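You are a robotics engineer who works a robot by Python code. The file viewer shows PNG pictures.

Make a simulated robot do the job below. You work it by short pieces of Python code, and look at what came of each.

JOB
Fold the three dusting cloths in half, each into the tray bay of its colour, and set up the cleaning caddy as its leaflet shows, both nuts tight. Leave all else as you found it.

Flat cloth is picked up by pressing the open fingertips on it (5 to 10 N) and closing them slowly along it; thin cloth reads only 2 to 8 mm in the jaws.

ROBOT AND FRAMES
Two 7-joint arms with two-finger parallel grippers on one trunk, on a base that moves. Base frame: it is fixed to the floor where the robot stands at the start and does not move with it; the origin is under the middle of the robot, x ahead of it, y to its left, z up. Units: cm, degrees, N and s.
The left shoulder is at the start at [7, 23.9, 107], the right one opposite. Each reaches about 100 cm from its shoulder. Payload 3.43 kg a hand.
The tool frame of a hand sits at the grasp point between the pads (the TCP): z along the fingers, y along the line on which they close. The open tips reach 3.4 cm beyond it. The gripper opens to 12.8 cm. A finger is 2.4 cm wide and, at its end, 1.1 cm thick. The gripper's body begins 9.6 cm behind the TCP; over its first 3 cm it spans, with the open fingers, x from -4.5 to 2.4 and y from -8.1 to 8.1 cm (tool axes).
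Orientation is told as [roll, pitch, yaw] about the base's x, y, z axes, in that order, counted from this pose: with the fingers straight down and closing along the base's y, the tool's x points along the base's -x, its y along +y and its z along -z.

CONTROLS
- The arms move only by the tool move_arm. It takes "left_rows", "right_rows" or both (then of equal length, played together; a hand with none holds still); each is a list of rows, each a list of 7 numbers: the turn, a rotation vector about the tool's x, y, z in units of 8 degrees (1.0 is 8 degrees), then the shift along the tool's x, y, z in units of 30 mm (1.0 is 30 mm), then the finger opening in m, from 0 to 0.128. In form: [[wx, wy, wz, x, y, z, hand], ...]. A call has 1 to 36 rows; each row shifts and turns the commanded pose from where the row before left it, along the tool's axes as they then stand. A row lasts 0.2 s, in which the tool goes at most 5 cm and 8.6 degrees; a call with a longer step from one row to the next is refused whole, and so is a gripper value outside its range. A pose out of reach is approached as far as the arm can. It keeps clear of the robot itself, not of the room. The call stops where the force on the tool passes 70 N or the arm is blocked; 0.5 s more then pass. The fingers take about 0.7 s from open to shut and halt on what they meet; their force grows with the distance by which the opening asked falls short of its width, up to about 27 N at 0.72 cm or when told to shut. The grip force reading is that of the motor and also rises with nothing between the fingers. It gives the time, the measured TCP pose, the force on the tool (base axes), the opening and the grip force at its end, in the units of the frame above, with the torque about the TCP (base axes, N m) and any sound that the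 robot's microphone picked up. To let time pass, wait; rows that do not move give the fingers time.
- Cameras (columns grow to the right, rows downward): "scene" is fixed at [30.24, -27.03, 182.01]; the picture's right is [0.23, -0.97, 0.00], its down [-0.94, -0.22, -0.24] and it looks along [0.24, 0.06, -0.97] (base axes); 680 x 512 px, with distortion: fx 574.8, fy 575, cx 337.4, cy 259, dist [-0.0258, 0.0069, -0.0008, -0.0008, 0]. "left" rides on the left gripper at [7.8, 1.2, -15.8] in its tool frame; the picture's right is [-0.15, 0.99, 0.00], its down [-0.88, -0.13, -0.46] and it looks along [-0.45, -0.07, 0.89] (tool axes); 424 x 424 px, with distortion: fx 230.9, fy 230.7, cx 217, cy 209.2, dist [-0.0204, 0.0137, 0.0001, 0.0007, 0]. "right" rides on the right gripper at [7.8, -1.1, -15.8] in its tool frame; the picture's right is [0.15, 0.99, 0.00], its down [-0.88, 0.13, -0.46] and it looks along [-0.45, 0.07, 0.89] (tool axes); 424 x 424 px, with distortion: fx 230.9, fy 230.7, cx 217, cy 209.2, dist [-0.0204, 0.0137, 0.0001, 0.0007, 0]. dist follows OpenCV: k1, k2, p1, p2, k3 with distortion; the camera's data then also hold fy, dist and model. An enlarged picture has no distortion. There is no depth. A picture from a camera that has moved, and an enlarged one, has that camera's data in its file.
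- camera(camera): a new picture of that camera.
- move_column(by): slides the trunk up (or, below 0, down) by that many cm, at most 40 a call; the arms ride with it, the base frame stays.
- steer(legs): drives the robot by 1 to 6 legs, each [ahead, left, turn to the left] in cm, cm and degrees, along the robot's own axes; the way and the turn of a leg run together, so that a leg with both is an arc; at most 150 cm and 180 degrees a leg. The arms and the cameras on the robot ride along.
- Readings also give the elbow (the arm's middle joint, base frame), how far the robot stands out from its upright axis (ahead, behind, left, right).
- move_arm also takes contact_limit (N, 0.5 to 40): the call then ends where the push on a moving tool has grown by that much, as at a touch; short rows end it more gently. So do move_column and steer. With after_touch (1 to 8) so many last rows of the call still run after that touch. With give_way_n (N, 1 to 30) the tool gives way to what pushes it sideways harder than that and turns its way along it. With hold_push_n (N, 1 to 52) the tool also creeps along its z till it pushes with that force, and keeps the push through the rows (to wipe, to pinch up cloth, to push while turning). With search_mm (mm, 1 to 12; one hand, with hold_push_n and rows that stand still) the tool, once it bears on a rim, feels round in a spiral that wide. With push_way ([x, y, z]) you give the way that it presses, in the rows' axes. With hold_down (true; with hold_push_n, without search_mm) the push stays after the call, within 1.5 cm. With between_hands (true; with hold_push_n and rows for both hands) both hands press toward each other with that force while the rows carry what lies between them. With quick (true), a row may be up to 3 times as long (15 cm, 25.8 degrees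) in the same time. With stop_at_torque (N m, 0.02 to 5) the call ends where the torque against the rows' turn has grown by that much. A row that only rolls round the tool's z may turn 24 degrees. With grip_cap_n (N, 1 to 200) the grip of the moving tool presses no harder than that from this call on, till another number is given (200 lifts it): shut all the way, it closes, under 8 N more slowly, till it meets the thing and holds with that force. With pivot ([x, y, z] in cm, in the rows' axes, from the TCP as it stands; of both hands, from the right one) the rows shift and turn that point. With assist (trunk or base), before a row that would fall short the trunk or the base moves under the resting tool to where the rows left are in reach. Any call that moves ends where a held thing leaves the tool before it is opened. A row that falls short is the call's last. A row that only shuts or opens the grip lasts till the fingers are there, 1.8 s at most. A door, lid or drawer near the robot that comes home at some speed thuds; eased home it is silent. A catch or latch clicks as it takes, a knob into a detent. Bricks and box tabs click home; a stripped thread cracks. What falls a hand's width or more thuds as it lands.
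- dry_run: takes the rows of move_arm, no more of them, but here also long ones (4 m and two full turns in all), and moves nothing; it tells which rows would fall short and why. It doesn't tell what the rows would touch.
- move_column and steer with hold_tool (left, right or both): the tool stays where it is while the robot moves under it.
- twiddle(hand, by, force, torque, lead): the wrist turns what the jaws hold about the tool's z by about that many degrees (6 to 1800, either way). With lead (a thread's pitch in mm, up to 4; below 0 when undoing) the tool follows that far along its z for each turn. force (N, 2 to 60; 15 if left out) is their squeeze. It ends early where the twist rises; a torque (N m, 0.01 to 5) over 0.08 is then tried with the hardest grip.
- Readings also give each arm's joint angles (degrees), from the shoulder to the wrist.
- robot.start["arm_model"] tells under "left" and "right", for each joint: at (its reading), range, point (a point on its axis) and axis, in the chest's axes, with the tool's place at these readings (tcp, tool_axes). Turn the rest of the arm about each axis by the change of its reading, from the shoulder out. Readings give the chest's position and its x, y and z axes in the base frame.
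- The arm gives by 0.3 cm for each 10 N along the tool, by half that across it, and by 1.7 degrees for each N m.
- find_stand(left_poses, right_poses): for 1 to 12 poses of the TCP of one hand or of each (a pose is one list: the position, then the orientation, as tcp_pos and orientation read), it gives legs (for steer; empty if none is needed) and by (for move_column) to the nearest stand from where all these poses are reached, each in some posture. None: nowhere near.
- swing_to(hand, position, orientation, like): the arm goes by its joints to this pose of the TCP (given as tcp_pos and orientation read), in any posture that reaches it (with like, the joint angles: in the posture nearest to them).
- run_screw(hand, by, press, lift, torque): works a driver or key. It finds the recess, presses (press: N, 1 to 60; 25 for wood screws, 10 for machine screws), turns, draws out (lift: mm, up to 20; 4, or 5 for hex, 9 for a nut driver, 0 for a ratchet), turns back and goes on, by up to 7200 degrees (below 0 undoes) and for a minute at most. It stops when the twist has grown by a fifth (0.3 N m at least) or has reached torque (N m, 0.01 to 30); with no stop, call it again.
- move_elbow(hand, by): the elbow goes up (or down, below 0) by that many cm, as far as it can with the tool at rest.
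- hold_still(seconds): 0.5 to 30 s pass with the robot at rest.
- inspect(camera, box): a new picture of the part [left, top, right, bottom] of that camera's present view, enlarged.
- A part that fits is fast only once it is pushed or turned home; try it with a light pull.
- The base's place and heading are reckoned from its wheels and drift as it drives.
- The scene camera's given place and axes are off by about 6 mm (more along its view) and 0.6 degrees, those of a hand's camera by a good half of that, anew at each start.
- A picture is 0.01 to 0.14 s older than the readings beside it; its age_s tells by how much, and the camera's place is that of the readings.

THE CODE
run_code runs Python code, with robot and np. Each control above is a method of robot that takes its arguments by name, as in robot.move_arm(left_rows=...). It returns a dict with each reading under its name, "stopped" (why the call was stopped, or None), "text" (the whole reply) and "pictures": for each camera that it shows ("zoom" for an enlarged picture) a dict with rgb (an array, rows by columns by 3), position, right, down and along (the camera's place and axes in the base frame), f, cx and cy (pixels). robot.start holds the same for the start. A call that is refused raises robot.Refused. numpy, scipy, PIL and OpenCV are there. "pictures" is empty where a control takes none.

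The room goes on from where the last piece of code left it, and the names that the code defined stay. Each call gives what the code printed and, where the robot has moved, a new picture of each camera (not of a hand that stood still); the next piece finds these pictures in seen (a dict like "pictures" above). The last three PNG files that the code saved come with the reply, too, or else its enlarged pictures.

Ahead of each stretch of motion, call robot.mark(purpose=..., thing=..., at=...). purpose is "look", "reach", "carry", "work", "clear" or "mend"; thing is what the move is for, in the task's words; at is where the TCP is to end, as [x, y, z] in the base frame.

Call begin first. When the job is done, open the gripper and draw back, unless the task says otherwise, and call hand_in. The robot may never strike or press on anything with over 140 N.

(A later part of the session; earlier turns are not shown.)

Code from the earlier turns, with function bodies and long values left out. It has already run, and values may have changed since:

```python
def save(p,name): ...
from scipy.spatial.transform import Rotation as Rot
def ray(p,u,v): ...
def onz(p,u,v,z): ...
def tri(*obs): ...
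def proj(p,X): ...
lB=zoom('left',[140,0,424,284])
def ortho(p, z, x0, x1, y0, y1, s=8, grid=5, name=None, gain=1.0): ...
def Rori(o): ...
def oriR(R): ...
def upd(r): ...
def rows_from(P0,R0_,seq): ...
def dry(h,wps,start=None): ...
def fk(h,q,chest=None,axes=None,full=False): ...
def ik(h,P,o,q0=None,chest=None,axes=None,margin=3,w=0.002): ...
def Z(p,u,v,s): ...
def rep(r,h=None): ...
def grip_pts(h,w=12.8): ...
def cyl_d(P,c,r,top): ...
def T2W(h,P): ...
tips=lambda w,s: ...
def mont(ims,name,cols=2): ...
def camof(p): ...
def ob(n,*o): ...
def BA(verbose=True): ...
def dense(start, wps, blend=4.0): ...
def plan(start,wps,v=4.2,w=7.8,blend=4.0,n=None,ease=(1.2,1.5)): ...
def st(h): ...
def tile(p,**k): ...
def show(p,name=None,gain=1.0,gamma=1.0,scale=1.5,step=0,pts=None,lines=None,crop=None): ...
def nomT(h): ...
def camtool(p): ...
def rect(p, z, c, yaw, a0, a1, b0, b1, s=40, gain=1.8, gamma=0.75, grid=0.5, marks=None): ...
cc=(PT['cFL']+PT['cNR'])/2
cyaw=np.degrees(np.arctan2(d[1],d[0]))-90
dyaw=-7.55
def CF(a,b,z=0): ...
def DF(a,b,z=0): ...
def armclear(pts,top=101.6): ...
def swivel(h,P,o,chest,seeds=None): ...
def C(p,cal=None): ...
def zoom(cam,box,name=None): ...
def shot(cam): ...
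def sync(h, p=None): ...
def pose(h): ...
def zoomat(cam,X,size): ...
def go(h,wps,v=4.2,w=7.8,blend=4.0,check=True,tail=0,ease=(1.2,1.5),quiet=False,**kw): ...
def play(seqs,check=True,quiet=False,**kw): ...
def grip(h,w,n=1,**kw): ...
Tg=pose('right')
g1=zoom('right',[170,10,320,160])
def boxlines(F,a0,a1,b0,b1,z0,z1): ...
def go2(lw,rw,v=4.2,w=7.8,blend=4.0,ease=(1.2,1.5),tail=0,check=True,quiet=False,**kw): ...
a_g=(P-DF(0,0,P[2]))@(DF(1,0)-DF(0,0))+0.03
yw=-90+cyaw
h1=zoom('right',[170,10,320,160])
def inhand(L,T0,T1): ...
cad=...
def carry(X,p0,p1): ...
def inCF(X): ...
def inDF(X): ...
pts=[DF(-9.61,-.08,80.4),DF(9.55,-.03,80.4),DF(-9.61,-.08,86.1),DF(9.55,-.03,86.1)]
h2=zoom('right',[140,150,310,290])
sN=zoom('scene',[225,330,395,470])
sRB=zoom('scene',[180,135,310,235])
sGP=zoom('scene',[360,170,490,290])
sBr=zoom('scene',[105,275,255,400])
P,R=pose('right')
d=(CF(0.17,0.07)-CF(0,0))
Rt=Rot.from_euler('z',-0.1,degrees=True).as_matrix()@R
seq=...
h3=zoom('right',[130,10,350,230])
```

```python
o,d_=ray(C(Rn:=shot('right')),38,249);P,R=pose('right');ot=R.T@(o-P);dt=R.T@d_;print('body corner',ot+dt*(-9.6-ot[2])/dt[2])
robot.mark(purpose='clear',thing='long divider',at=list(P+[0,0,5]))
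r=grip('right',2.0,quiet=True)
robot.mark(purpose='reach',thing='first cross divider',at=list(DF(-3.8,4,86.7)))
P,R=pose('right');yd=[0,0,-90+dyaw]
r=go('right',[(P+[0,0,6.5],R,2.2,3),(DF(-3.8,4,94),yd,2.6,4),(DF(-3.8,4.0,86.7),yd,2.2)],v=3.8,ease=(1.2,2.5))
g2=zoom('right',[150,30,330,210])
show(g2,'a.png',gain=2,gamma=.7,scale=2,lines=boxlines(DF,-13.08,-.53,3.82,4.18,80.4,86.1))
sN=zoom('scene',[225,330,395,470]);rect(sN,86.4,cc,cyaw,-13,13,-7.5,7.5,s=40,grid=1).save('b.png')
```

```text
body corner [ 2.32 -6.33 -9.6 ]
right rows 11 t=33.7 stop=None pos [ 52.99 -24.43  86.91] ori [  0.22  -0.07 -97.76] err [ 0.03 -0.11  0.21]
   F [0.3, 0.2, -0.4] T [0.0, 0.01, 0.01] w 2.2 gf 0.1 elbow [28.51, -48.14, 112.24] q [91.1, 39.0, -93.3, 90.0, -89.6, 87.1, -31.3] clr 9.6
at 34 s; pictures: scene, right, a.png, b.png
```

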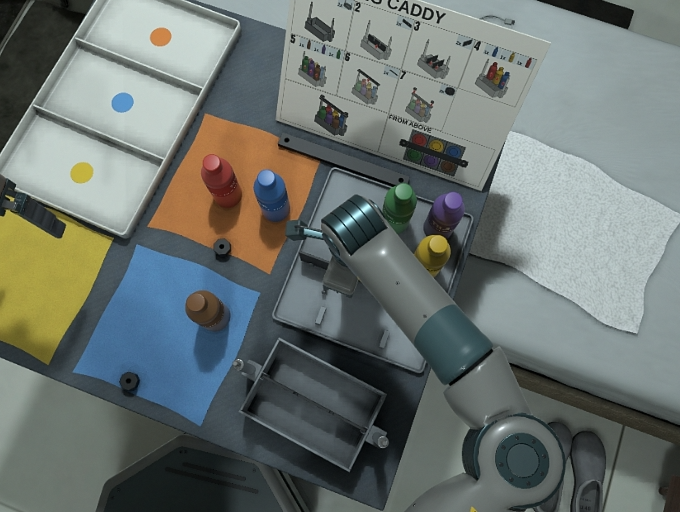

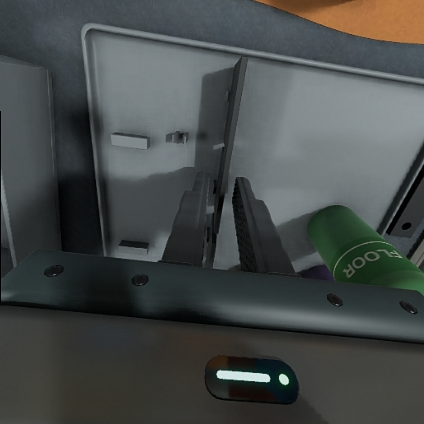

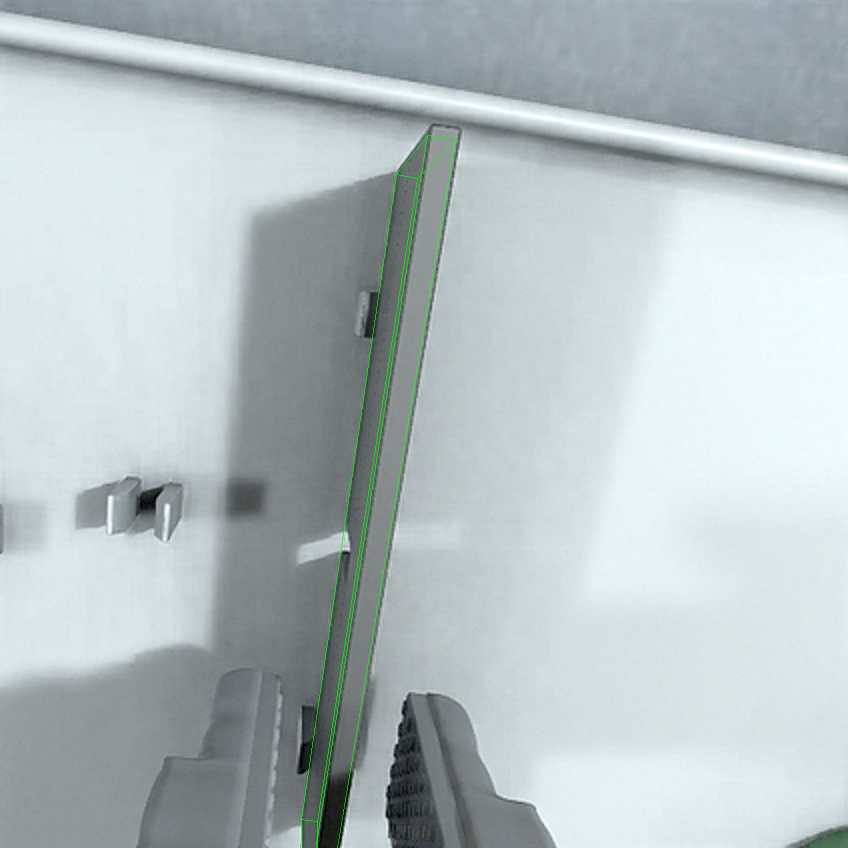

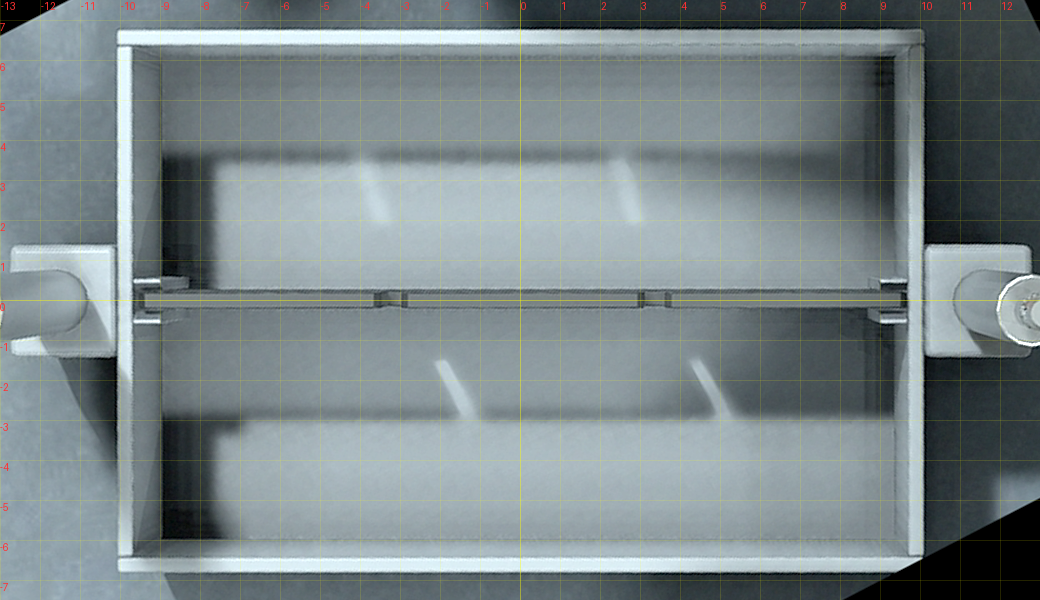

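```python
r=grip('right',0.0)
g2=zoom('right',[150,30,330,210]);Tg=pose('right')
show(g2,'a.png',gain=2,gamma=.7,scale=2,lines=boxlines(DF,-13.08,-.53,3.82,4.18,80.4,86.1))
robot.mark(purpose='carry',thing='first cross divider',at=list(CF(-3.24,3.0,87)))
P,R=Tg
r=go('right',[(P+[0,0,7],R,0,3),(CF(-2.5,11,95.5),[0,0,cyaw-12],0,4),(CF(-3.24,3.1,95.0),[0,0,cyaw],0,1),(CF(-3.24,3.1,93.8),[0,0,cyaw],0)],v=3.5,ease=(1.2,2.5))
h2=zoom('right',[150,30,330,210])
cad=boxlines(CF,-9.7,9.7,-6.42,6.38,86.4,86.4)[:1]+[[CF(a,-.16,86.35),CF(a,.2,86.35)] for a in(-3.66,-2.82,2.93,3.77)]+[[CF(-9.5,b,86.35),CF(9.5,b,86.35)] for b in(-.16,.2)]
show(h2,'b.png',gain=2,gamma=.7,scale=2,lines=cad)
```

```text
right rows 1 t=34.3 stop=None pos [ 52.98 -24.44  86.92] ori [  0.14  -0.1  -97.76] err [-0.01 -0.01  0.01]
   F [0.8, 0.7, 1.1] T [-0.01, 0.03, 0.01] w 0.3 gf 27.0 elbow [28.51, -48.14, 112.24] q [91.1, 39.0, -93.3, 89.9, -89.6, 87.2, -31.4] clr 9.6
right rows 16 t=37.9 stop=None pos [ 33.75 -21.03  93.75] ori [  0.1    0.   -14.51] err [ 0.07  0.06 -0.05]
   F [0.7, 1.2, -0.6] T [0.0, 0.0, -0.01] w 0.3 gf 26.8 elbow [24.26, -53.42, 115.63] q [96.7, 48.0, -88.0, 127.6, -82.4, 92.6, -85.5] clr 11.1
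at 38 s; pictures: scene, right, a.png, b.png
```

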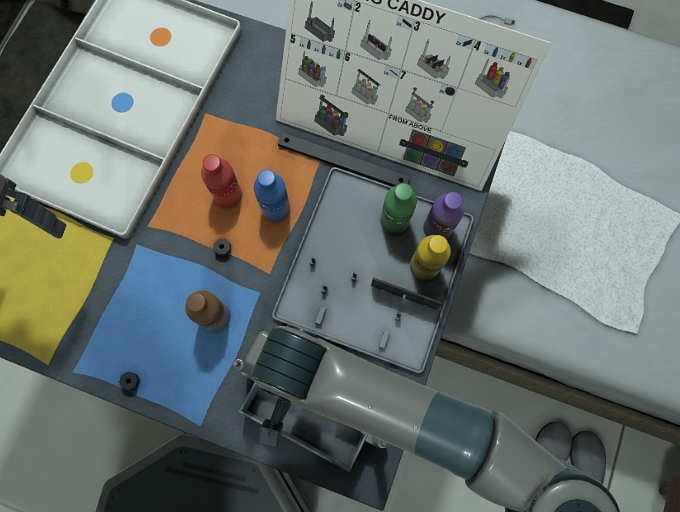

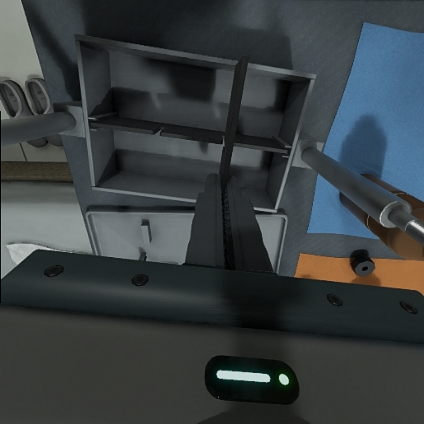

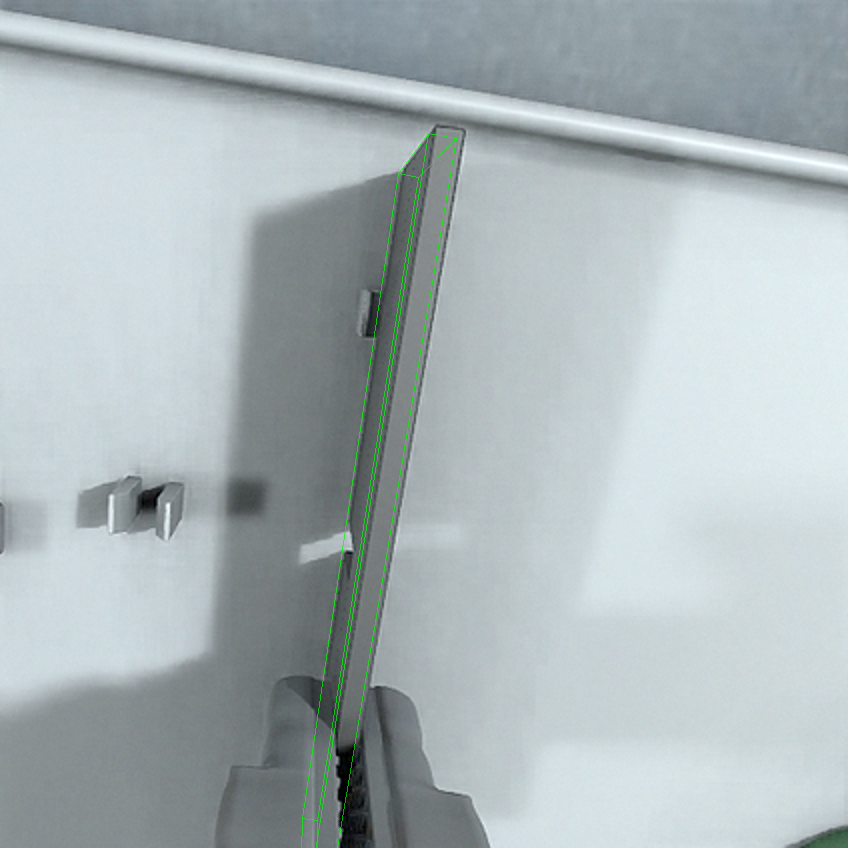

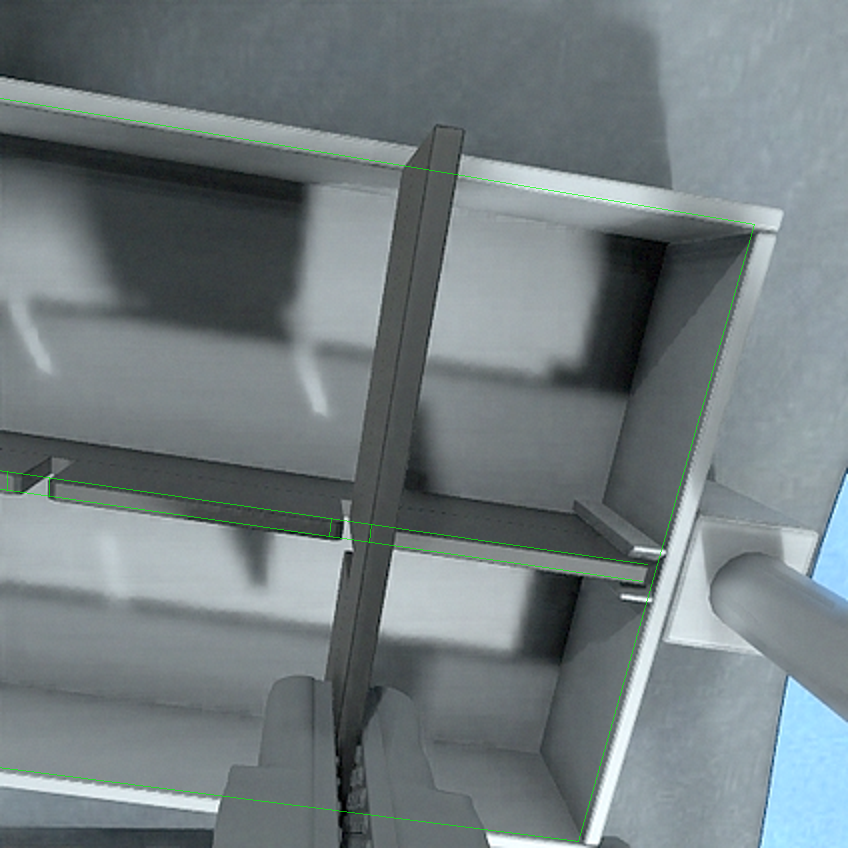

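```python
t1=inDF(onz(C(g2),*Z(0,437,126,2)[1:],86.1));t2=inDF(onz(C(g2),*Z(0,465,129,2)[1:],86.1));b1=inDF(onz(C(g2),*Z(0,401,171,2)[1:],80.4));print(t1,t2,b1)
e0=(t1[0]+b1[0])/2
pts=[DF(b1[0],b1[1]+.18,80.4),DF(b1[0]+6.275,4.03,80.4),DF(b1[0]+12.55,4.02,80.4),DF(t1[0],(t1[1]+t2[1])/2,86.1)]
print(inCF(carry(pts,g2,h2)))
hw=zoom('right',[60,10,330,280])
rect(hw,86.4,cc,cyaw,-11,11,-7.5,7.5,s=48,grid=1,gain=2.2).save('a.png')
```

```text
[-13.17   3.91  86.1 ] [-13.19   4.27  86.1 ] [-13.12   3.87  80.4 ]
[[-3.31 -6.27 87.19]
 [-3.3   0.01 87.18]
 [-3.29  6.28 87.17]
 [-3.36 -6.31 92.89]]
at 38 s; pictures: a.png
```

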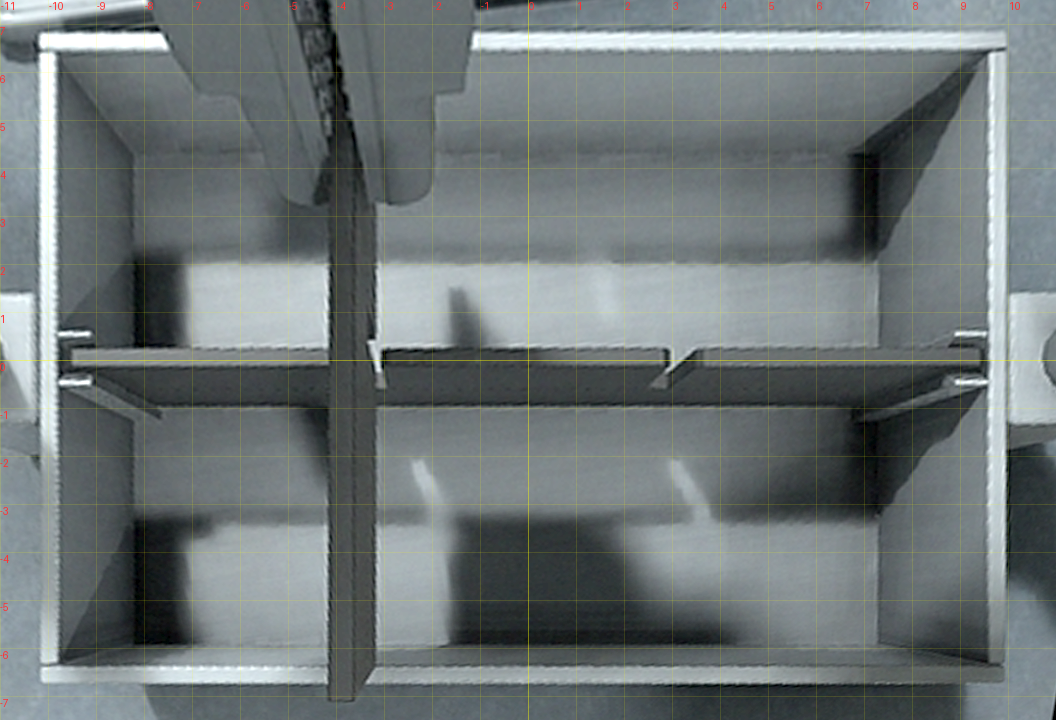

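```python
def lower(h,d,depth,dyaw_=0,g=0,lim=6,first=1.2,over=0.4,step=0.5):
    P,R=pose(h);Rt=Rot.from_euler('z',dyaw_,degrees=True).as_matrix()@R
    zs=[.1,.3]+list(np.arange(.6,first,.3))+list(np.arange(first,depth-.6,step))+list(np.arange(depth-.5,depth+over,.22))
    seq=[(P+np.array(d)*(.6 if i==0 else 1)+[0,0,-z],Rt,g) for i,z in enumerate(zs)]
    r=play({h:seq},contact_limit=lim);print('went down',P[2]-pose(h)[0][2],'of',depth);return r
r=lower('right',CF(-.05,.07)-CF(0,0),6.53)
hw=zoom('right',[60,0,340,280])
show(hw,'a.png',gain=2,gamma=.7,scale=2)
```

```text
right rows 19 t=42.4 stop=stopped in row 19 (right hand): the force on the tool changed by as much as was asked; the commanded pose now lies on the row's line, as far along as the tool got pos [ 33.73 -21.14  87.29] ori [  0.1   -0.32 -14.5 ] err [-0.1  -0.14  0.45]
   F [-0.5, 0.0, -0.1] T [-0.01, -0.03, 0.02] w 0.3 gf 26.5 elbow [24.13, -53.6, 111.61] q [89.7, 48.1, -90.9, 128.5, -91.3, 89.1, -85.1] clr 5.6
   {'stopped in row 19 (right hand)': "the force on the tool changed by as much as was asked; the commanded pose now lies on the row's line, as far along as the tool got"}
went down 6.4599352378725285 of 6.53
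at 42 s; pictures: scene, right, a.png
```

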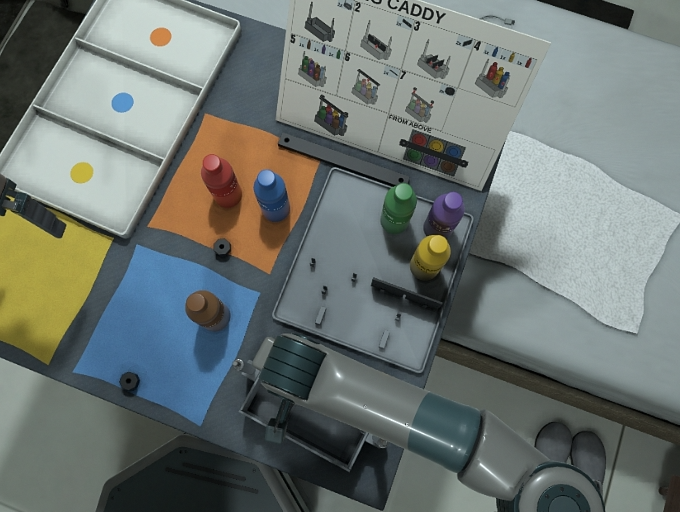

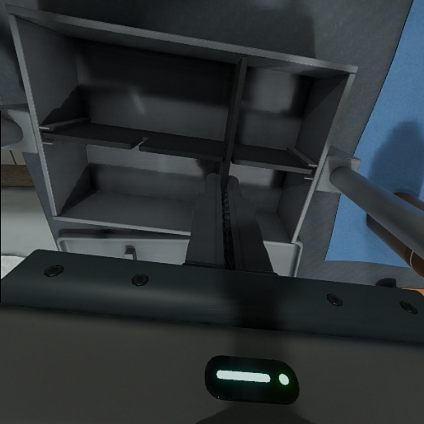

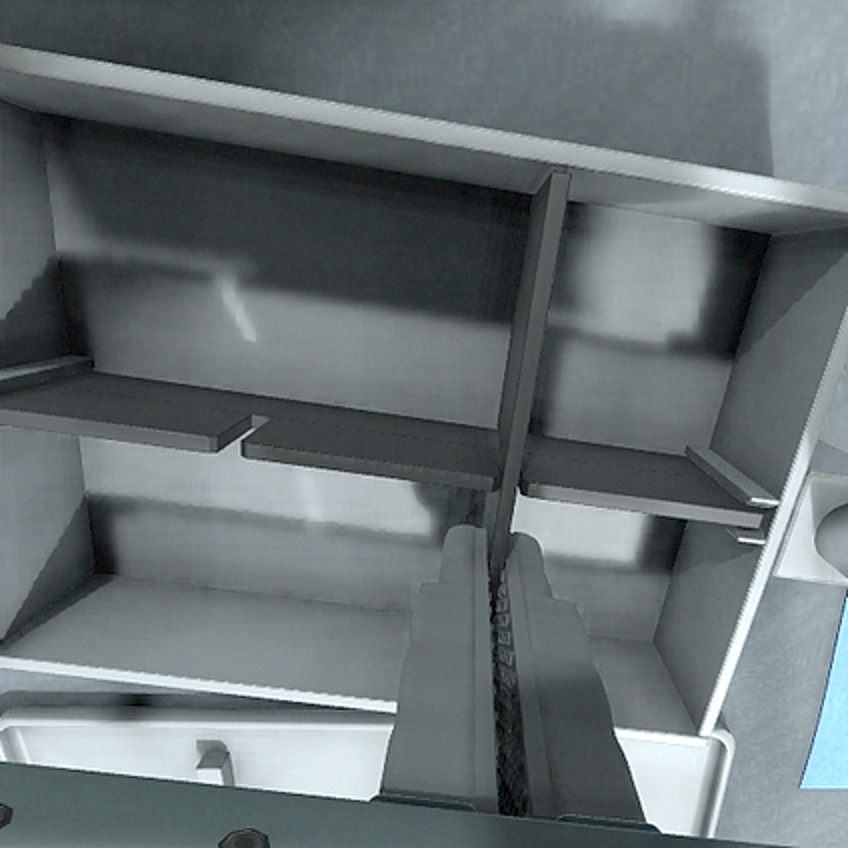

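```python
show(sGP,'a.png',gain=1.3,scale=1.5,step=50);show(sRB,'b.png',gain=1.3,scale=1.5,step=50);show(sBr,'c.png',gain=1.5,gamma=.8,scale=1.5,step=50)
```

```text
at 42 s; pictures: a.png, b.png, c.png
```

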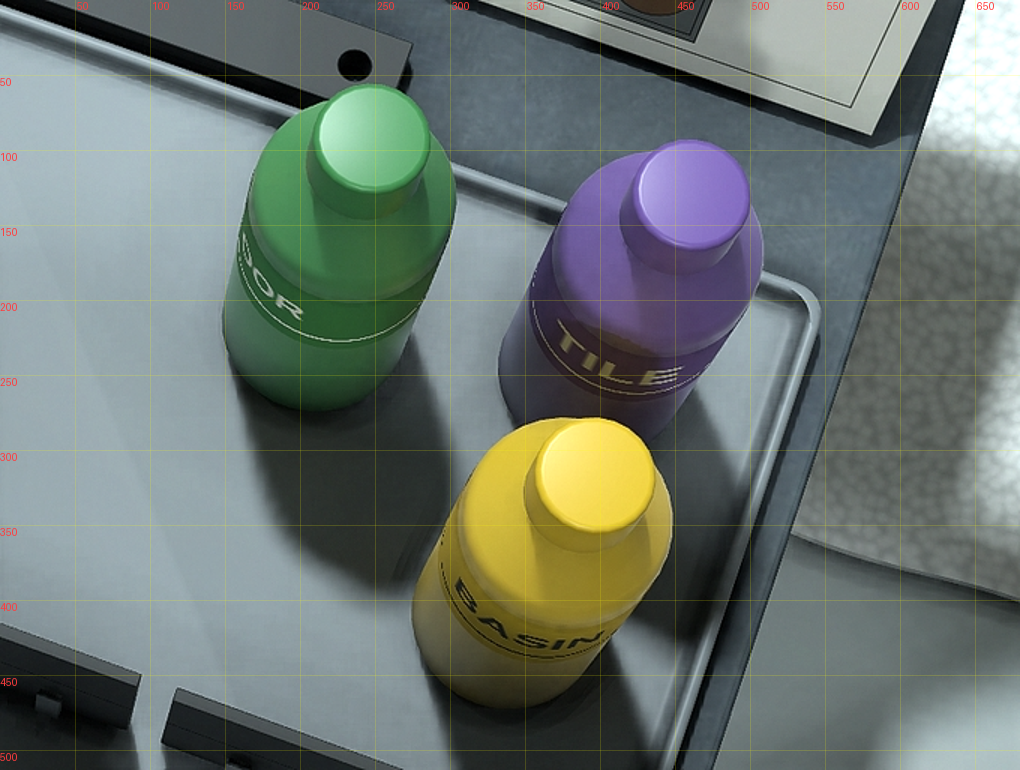

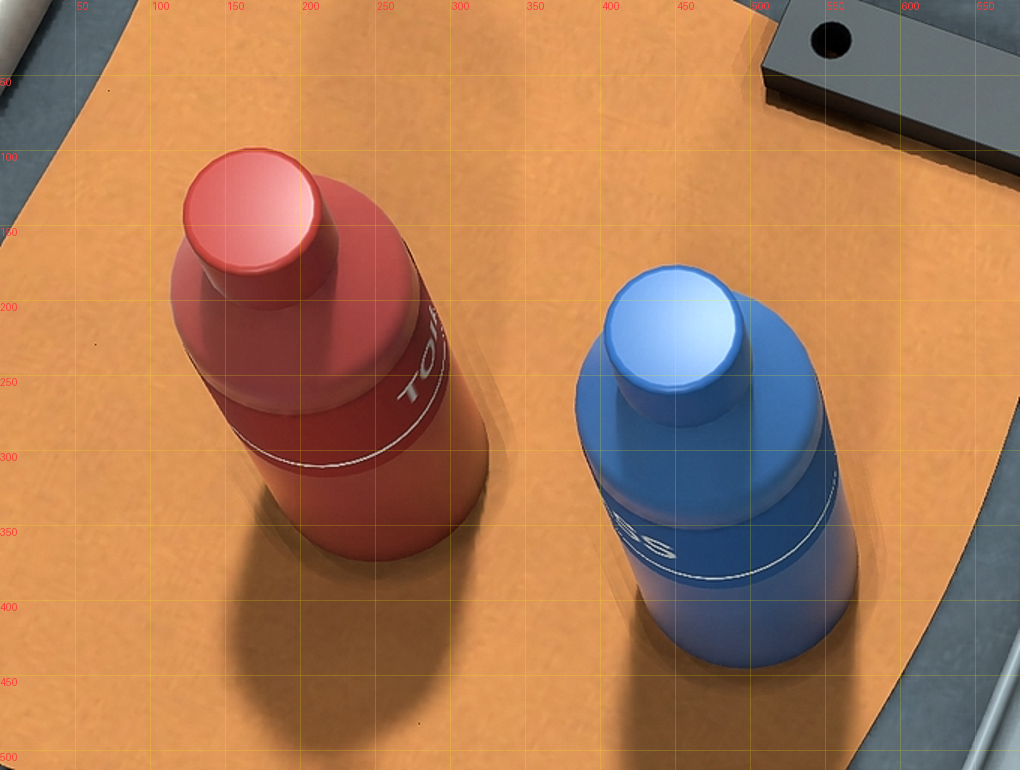

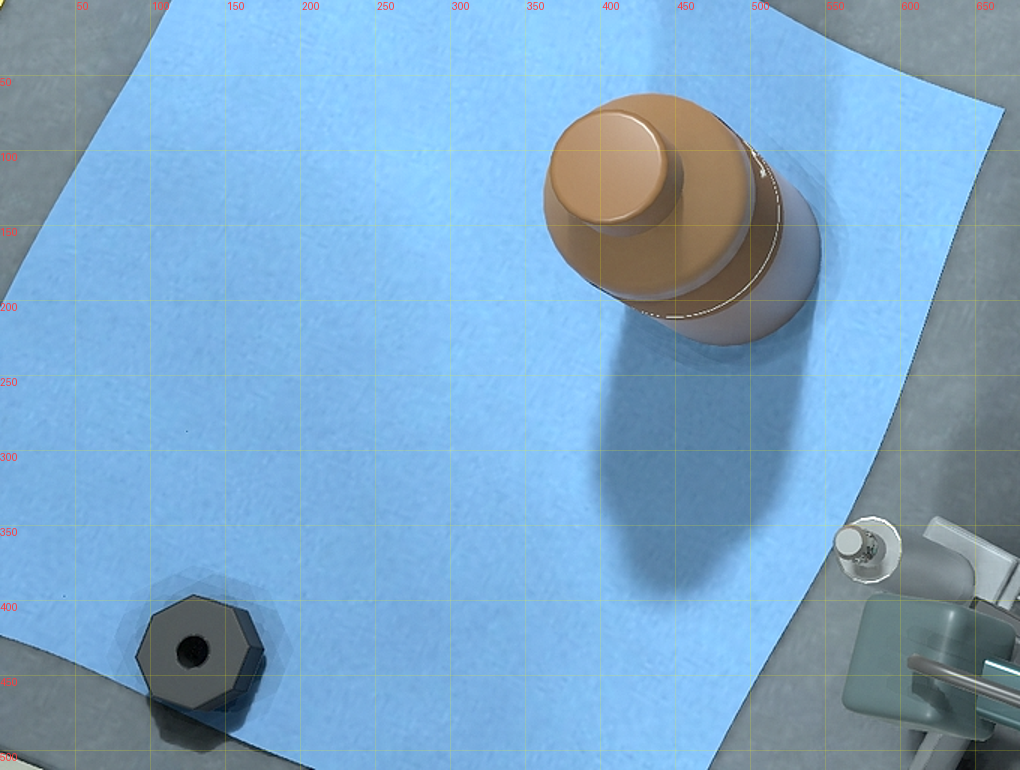

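```python
def circ(P):
    P=np.array(P)[:,:2];A=np.c_[2*P,np.ones(len(P))];s=np.linalg.lstsq(A,(P**2).sum(1),rcond=None)[0];return s[:2],np.sqrt(s[2]+s[:2]@s[:2])
BD={'green':(sGP,80.4,(372,138),[(222,315),(240,375),(315,409),(390,375)]),'yellow':(sGP,80.4,(595,474),[(412,610),(440,680),(505,707),(580,675)]),
'purple':(sGP,80.4,(692,194),None),'red':(sRB,80.15,(252,211),[(488,455),(460,525),(378,561),(300,535)]),'blue':(sRB,80.15,(674,329),[(858,565),(825,635),(748,667),(670,635)]),'brown':(sBr,80.15,(609,167),[(821,250),(795,315),(728,345),(680,335)])}
for n,(p,z0,cap,b) in BD.items():
    o,d=ray(C(p),*Z(0,*cap,1.5)[1:])
    if b:
        c,rr=circ([onz(C(p),*Z(0,u,v,1.5)[1:],z0+.2) for u,v in b]);t=((c-o[:2])@d[:2])/(d[:2]@d[:2]);print(n,c,rr,o+t*d,'h',(o+t*d)[2]-z0)
    print('    ',[onz(C(p),*Z(0,*cap,1.5)[1:],z0+h) for h in(14,14.5)])
print('cap dia',np.linalg.norm(onz(C(sGP),535/1.5,474/1.5,94.6)-onz(C(sGP),656/1.5,474/1.5,94.6)))
print('brown top',tri((C(sBr),*Z(0,609,167,1.5)[1:]),(C(lB),86,50)))
```

```text
green [ 65.41 -30.28] 2.6973222161827897 [ 65.41 -30.28  95.24] h 14.835474187842578
     [array([ 65.75, -30.31,  94.4 ]), array([ 65.55, -30.29,  94.9 ])]
yellow [ 57.99 -37.37] 2.6719209152790886 [ 57.99 -37.36  95.26] h 14.859771174666392
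     [array([ 58.27, -37.46,  94.4 ]), array([ 58.11, -37.4 ,  94.9 ])]
     [array([ 66.1 , -38.52,  94.4 ]), array([ 65.89, -38.46,  94.9 ])]
red [63.38  1.42] 2.701197767479269 [63.36  1.45 95.05] h 14.903825839442007
     [array([63.7 ,  1.74, 94.15]), array([63.51,  1.58, 94.65])]
blue [62.78 -8.16] 2.6388875545428 [62.71 -8.04 95.23] h 15.075483187609663
     [array([63.12, -7.81, 94.15]), array([62.93, -7.92, 94.65])]
brown [40.54 -2.67] 2.7002782836199795 [40.46 -2.63 94.94] h 14.794656693266617
     [array([40.55, -2.41, 94.15]), array([40.49, -2.55, 94.65])]
cap dia 3.0059629135130583
brown top (array([40.46, -2.61, 94.9 ]), [0.01, 0.01])
at 42 s; pictures: none, as the robot has not moved
```

```python
P,R=pose('right')
robot.mark(purpose='clear',thing='first cross divider',at=list(P+[0,0,5]))
r=grip('right',2.0,quiet=True)
robot.mark(purpose='reach',thing='second cross divider',at=list(DF(3.76,4,87.0)))
P,R=pose('right')
r=go('right',[(P+[0,0,7],R,2.2,3),(DF(3.76,2.5,94.5),yd,2.4,3),(DF(3.76,4.0,91.5),yd,2.3,2),(DF(3.76,4.0,86.9),yd,2.0)],v=3.5,ease=(1.2,2.5))
g3=zoom('right',[130,50,330,250])
show(g3,'a.png',gain=2,gamma=.7,scale=2,lines=boxlines(DF,.48,13.04,3.82,4.18,80.4,86.1))
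sN=zoom('scene',[225,330,395,470]);rect(sN,86.4,cc,cyaw,-13,13,-7.5,7.5,s=40,grid=1).save('b.png')
```

```text
right rows 17 t=46.9 stop=None pos [ 52.09 -31.7   86.89] ori [ -0.1   -0.1  -97.63] err [ 0.13  0.12 -0.01]
   F [0.8, 0.4, -0.1] T [0.0, 0.0, 0.02] w 2.08 gf 0.0 elbow [25.04, -52.49, 111.87] q [90.0, 46.3, -91.6, 90.5, -90.2, 88.3, -38.2] clr 11.7
at 47 s; pictures: scene, right, a.png, b.png
```

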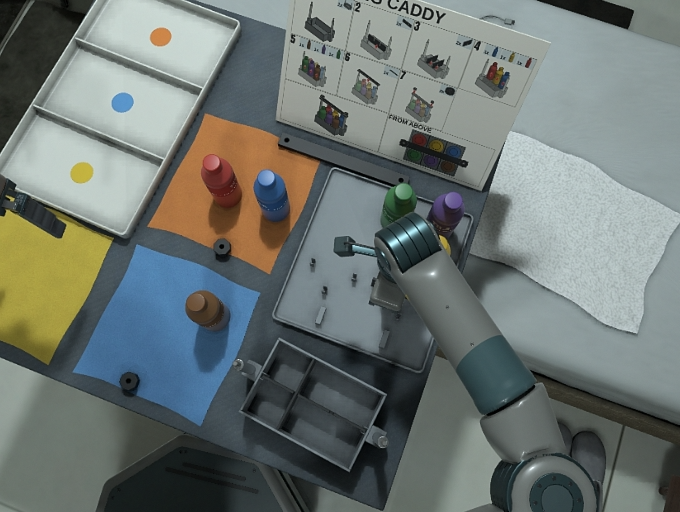

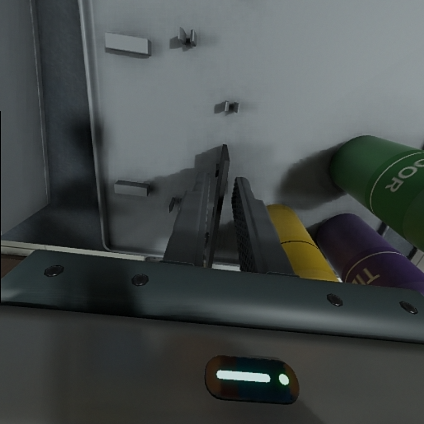

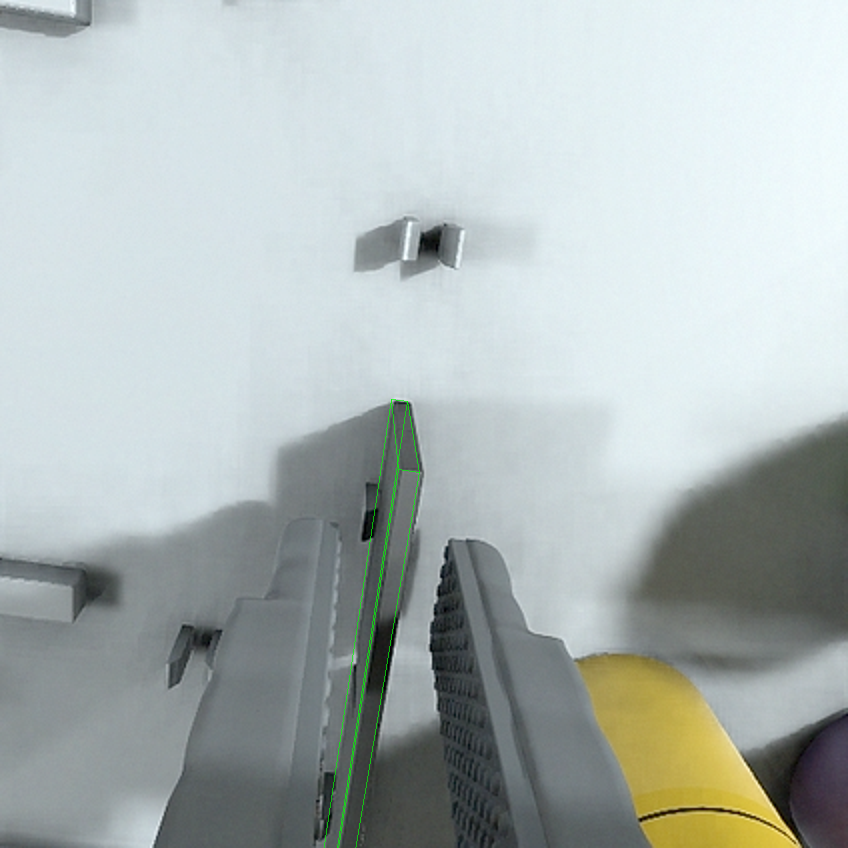

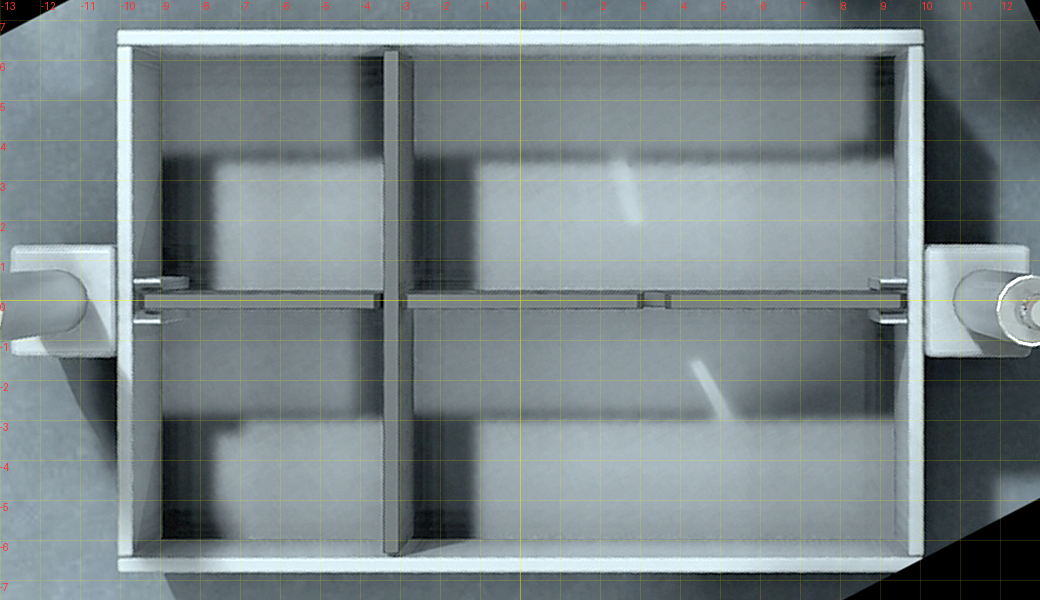

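```python
r=grip('right',0.0)
g3=zoom('right',[130,50,330,250]);Tg=pose('right')
show(g3,'a.png',gain=2,gamma=.7,scale=2,lines=boxlines(DF,.48,13.04,3.82,4.18,80.4,86.1))
P,R=Tg;off=6.76-inDF(P)[0];print('slot offset',off)
robot.mark(purpose='carry',thing='second cross divider',at=list(CF(3.35,off,87.1)))
yb=cyaw-180
r=go('right',[(P+[0,0,7],R,0,3),(CF(3.0,11,95.5),[0,0,yb+14],0,4),(CF(3.35,off,95.0),[0,0,yb],0,1),(CF(3.35,off,93.8),[0,0,yb],0)],v=3.5,ease=(1.2,2.5))
h3=zoom('right',[90,20,360,290])
pts=[DF(.48,4.03,80.4),DF(6.76,4.03,80.4),DF(13.04,4.03,80.4),DF(.48,4.03,86.1)]
print(inCF(carry(pts,g3,h3)))
rect(h3,86.4,cc,cyaw,-11,11,-7.5,7.5,s=48,grid=1,gain=2.2).save('b.png')
```

```text
right rows 1 t=47.5 stop=None pos [ 52.09 -31.74  86.88] ori [ -0.12  -0.04 -97.63] err [ 0.   -0.05 -0.01]
   F [-0.7, -0.2, -0.2] T [-0.02, 0.02, -0.04] w 0.27 gf 26.7 elbow [24.97, -52.68, 111.7] q [89.9, 46.4, -91.6, 90.5, -90.1, 88.3, -38.3] clr 11.7
slot offset 3.092417112818682
right rows 17 t=51.4 stop=None pos [ 31.96 -27.47  93.63] ori [ -0.15  -0.03 165.71] err [-0.07  0.01 -0.17]
   F [0.5, -0.8, -1.4] T [0.02, -0.02, 0.04] w 0.27 gf 27.2 elbow [17.78, -58.58, 116.19] q [100.5, 58.0, -92.7, 130.5, -81.8, 91.0, 86.8] clr 11.1
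[[ 3.24  6.18 87.1 ]
 [ 3.25 -0.1  87.11]
 [ 3.27 -6.38 87.12]
 [ 3.25  6.19 92.8 ]]
at 51 s; pictures: scene, right, a.png, b.png
```

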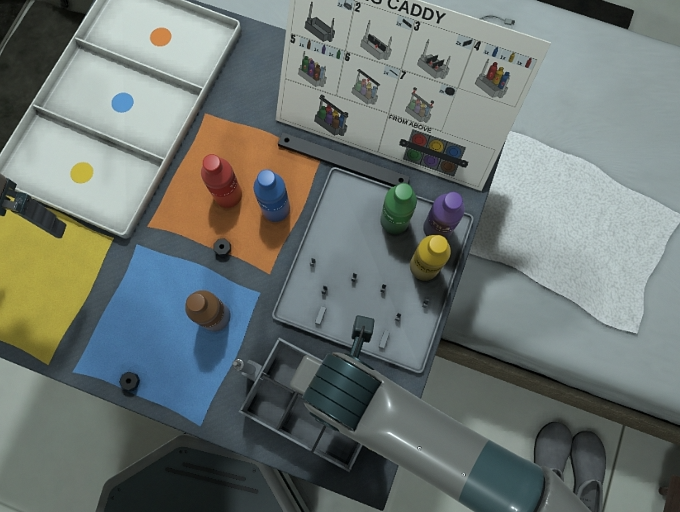

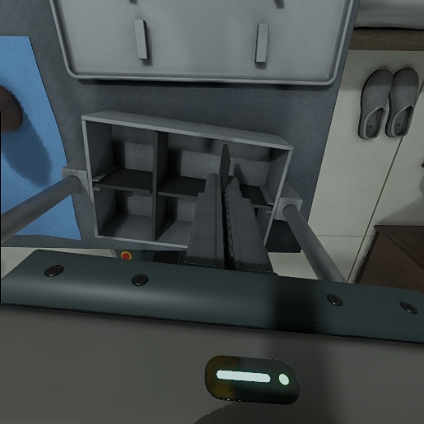

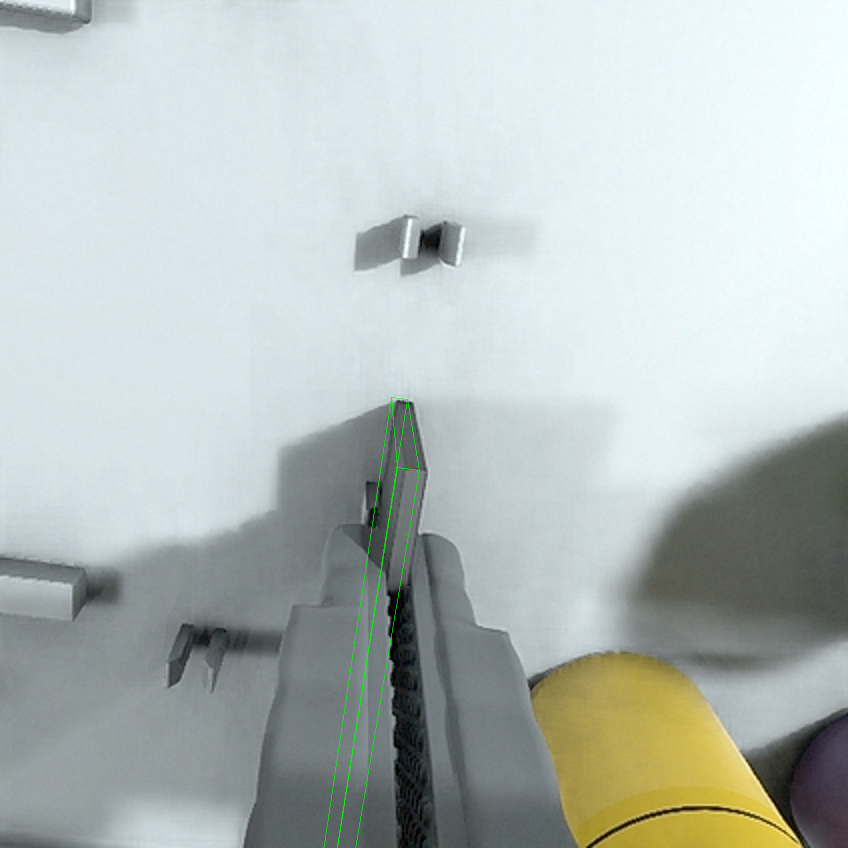

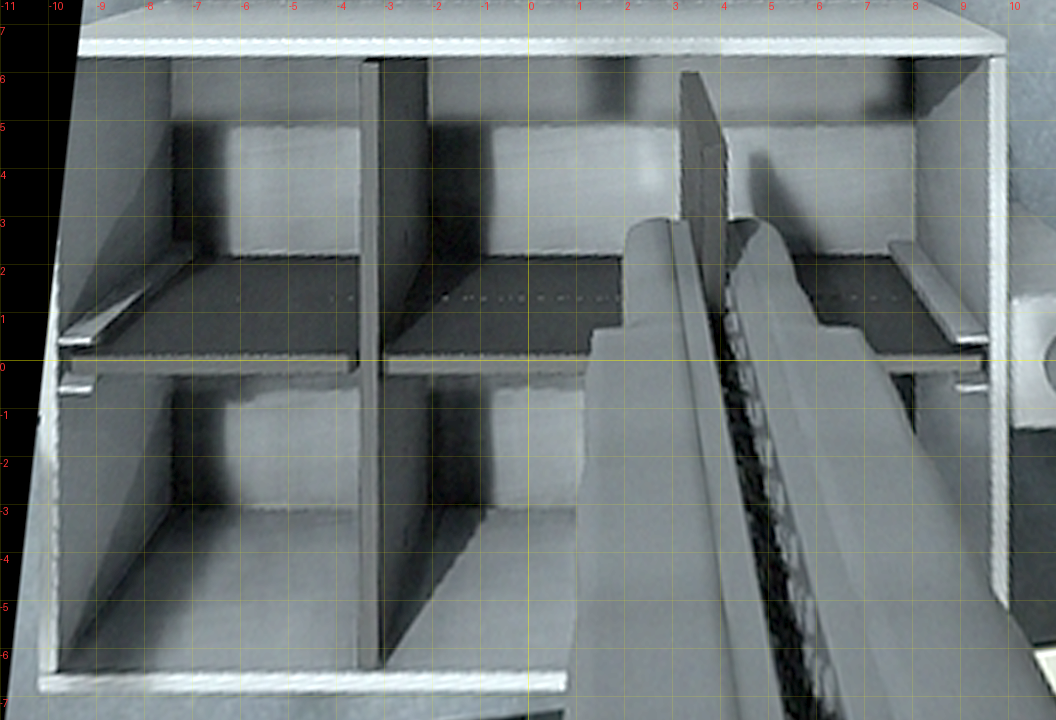

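```python
r=lower('right',CF(-.02,.09)-CF(0,0),6.46)
hw=zoom('right',[40,20,340,290])
show(hw,'a.png',gain=2,gamma=.7,scale=2)
```

```text
right rows 19 t=56.0 stop=stopped in row 19 (right hand): the force on the tool changed by as much as was asked; the commanded pose now lies on the row's line, as far along as the tool got pos [ 31.97 -27.49  87.25] ori [ -0.13   0.04 165.71] err [-0.08 -0.01  0.45]
   F [0.5, 0.5, -0.3] T [0.01, -0.01, -0.03] w 0.27 gf 26.7 elbow [18.36, -58.79, 112.79] q [93.1, 58.2, -95.3, 131.1, -90.7, 86.8, 87.2] clr 5.5
   {'stopped in row 19 (right hand)': "the force on the tool changed by as much as was asked; the commanded pose now lies on the row's line, as far along as the tool got"}
went down 6.388441457040287 of 6.46
at 56 s; pictures: scene, right, a.png
```

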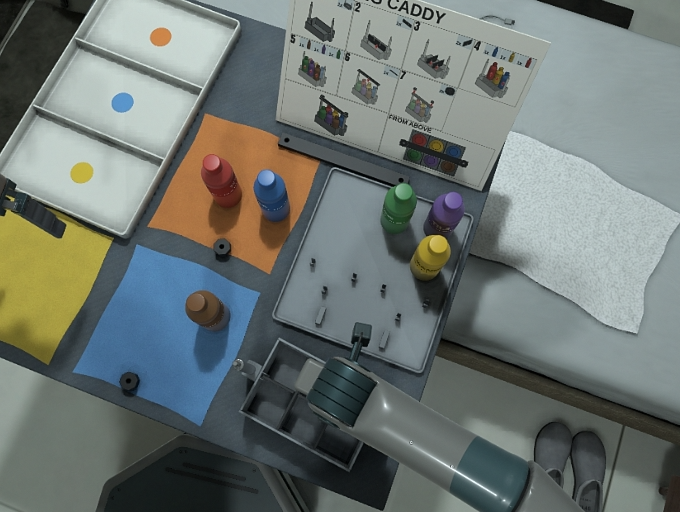

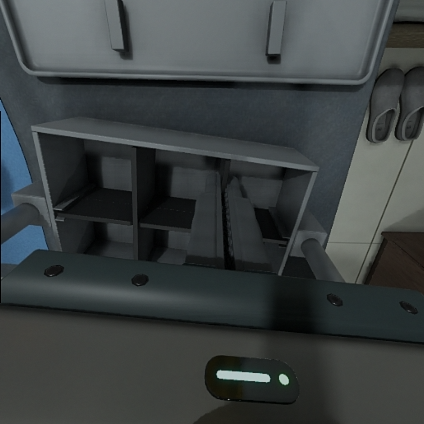

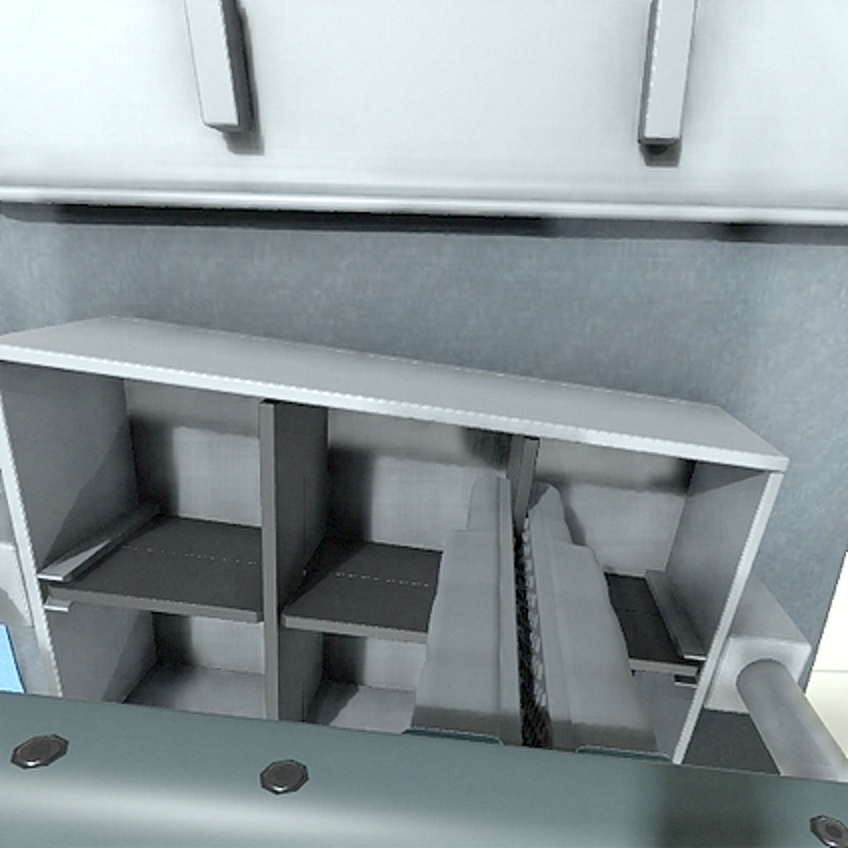

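```python
BOT={'green':np.array([65.41,-30.28,95.2]),'yellow':np.array([58.0,-37.37,95.2]),'purple':np.array([65.77,-38.43,95.2]),'red':np.array([63.4,1.48,94.95]),'blue':np.array([62.82,-7.99,94.95]),'brown':np.array([40.47,-2.62,94.95])}
CELL={'red':(-6.56,3.28),'yellow':(.05,3.28),'blue':(6.6,3.28),'green':(-6.56,-3.29),'purple':(.05,-3.29),'brown':(6.6,-3.29)}
GZ=1.45
P,R=pose('right')
robot.mark(purpose='clear',thing='second cross divider',at=list(P+[0,0,5]))
r=grip('right',2.0,quiet=True)
B=BOT['blue'];yR=[0,0,-104.4]
robot.mark(purpose='reach',thing='blue bottle',at=list(B+[0,0,GZ]))
P,R=pose('right')
r=go('right',[(P+[0,0,8.5],R,2.2,4),(B+[-6,-4,8],[0,0,-112],5.5,5),(B+[0,0,6],yR,5.5,2.5),(B+[0,0,GZ],yR,5.0)],v=4.2,ease=(1.2,2.5))
def ring(c,r,n=24): return [np.array(c)+[r*np.cos(t),r*np.sin(t),0] for t in np.linspace(0,2*np.pi,n+1)]
def botlines(B): return [ring(B,1.5),ring(B-[0,0,14.7],2.7)]
g4=zoom('right',[140,100,300,260]);show(g4,'a.png',gain=1.5,gamma=.8,scale=2,lines=botlines(B))
sN=zoom('scene',[225,330,395,470]);rect(sN,86.4,cc,cyaw,-13,13,-7.5,7.5,s=40,grid=1).save('b.png')
```

```text
right rows 18 t=61.5 stop=None pos [62.77 -7.85 96.39] ori [   0.3    -0.   -104.47] err [-0.05  0.14 -0.01]
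   F [-0.2, 0.2, 0.1] T [-0.05, -0.02, 0.0] w 5.0 gf 0.0 elbow [35.29, -28.51, 116.66] q [96.5, 10.8, -88.5, 54.4, -86.8, 95.5, -31.6] clr 10.6
at 62 s; pictures: scene, right, a.png, b.png
```

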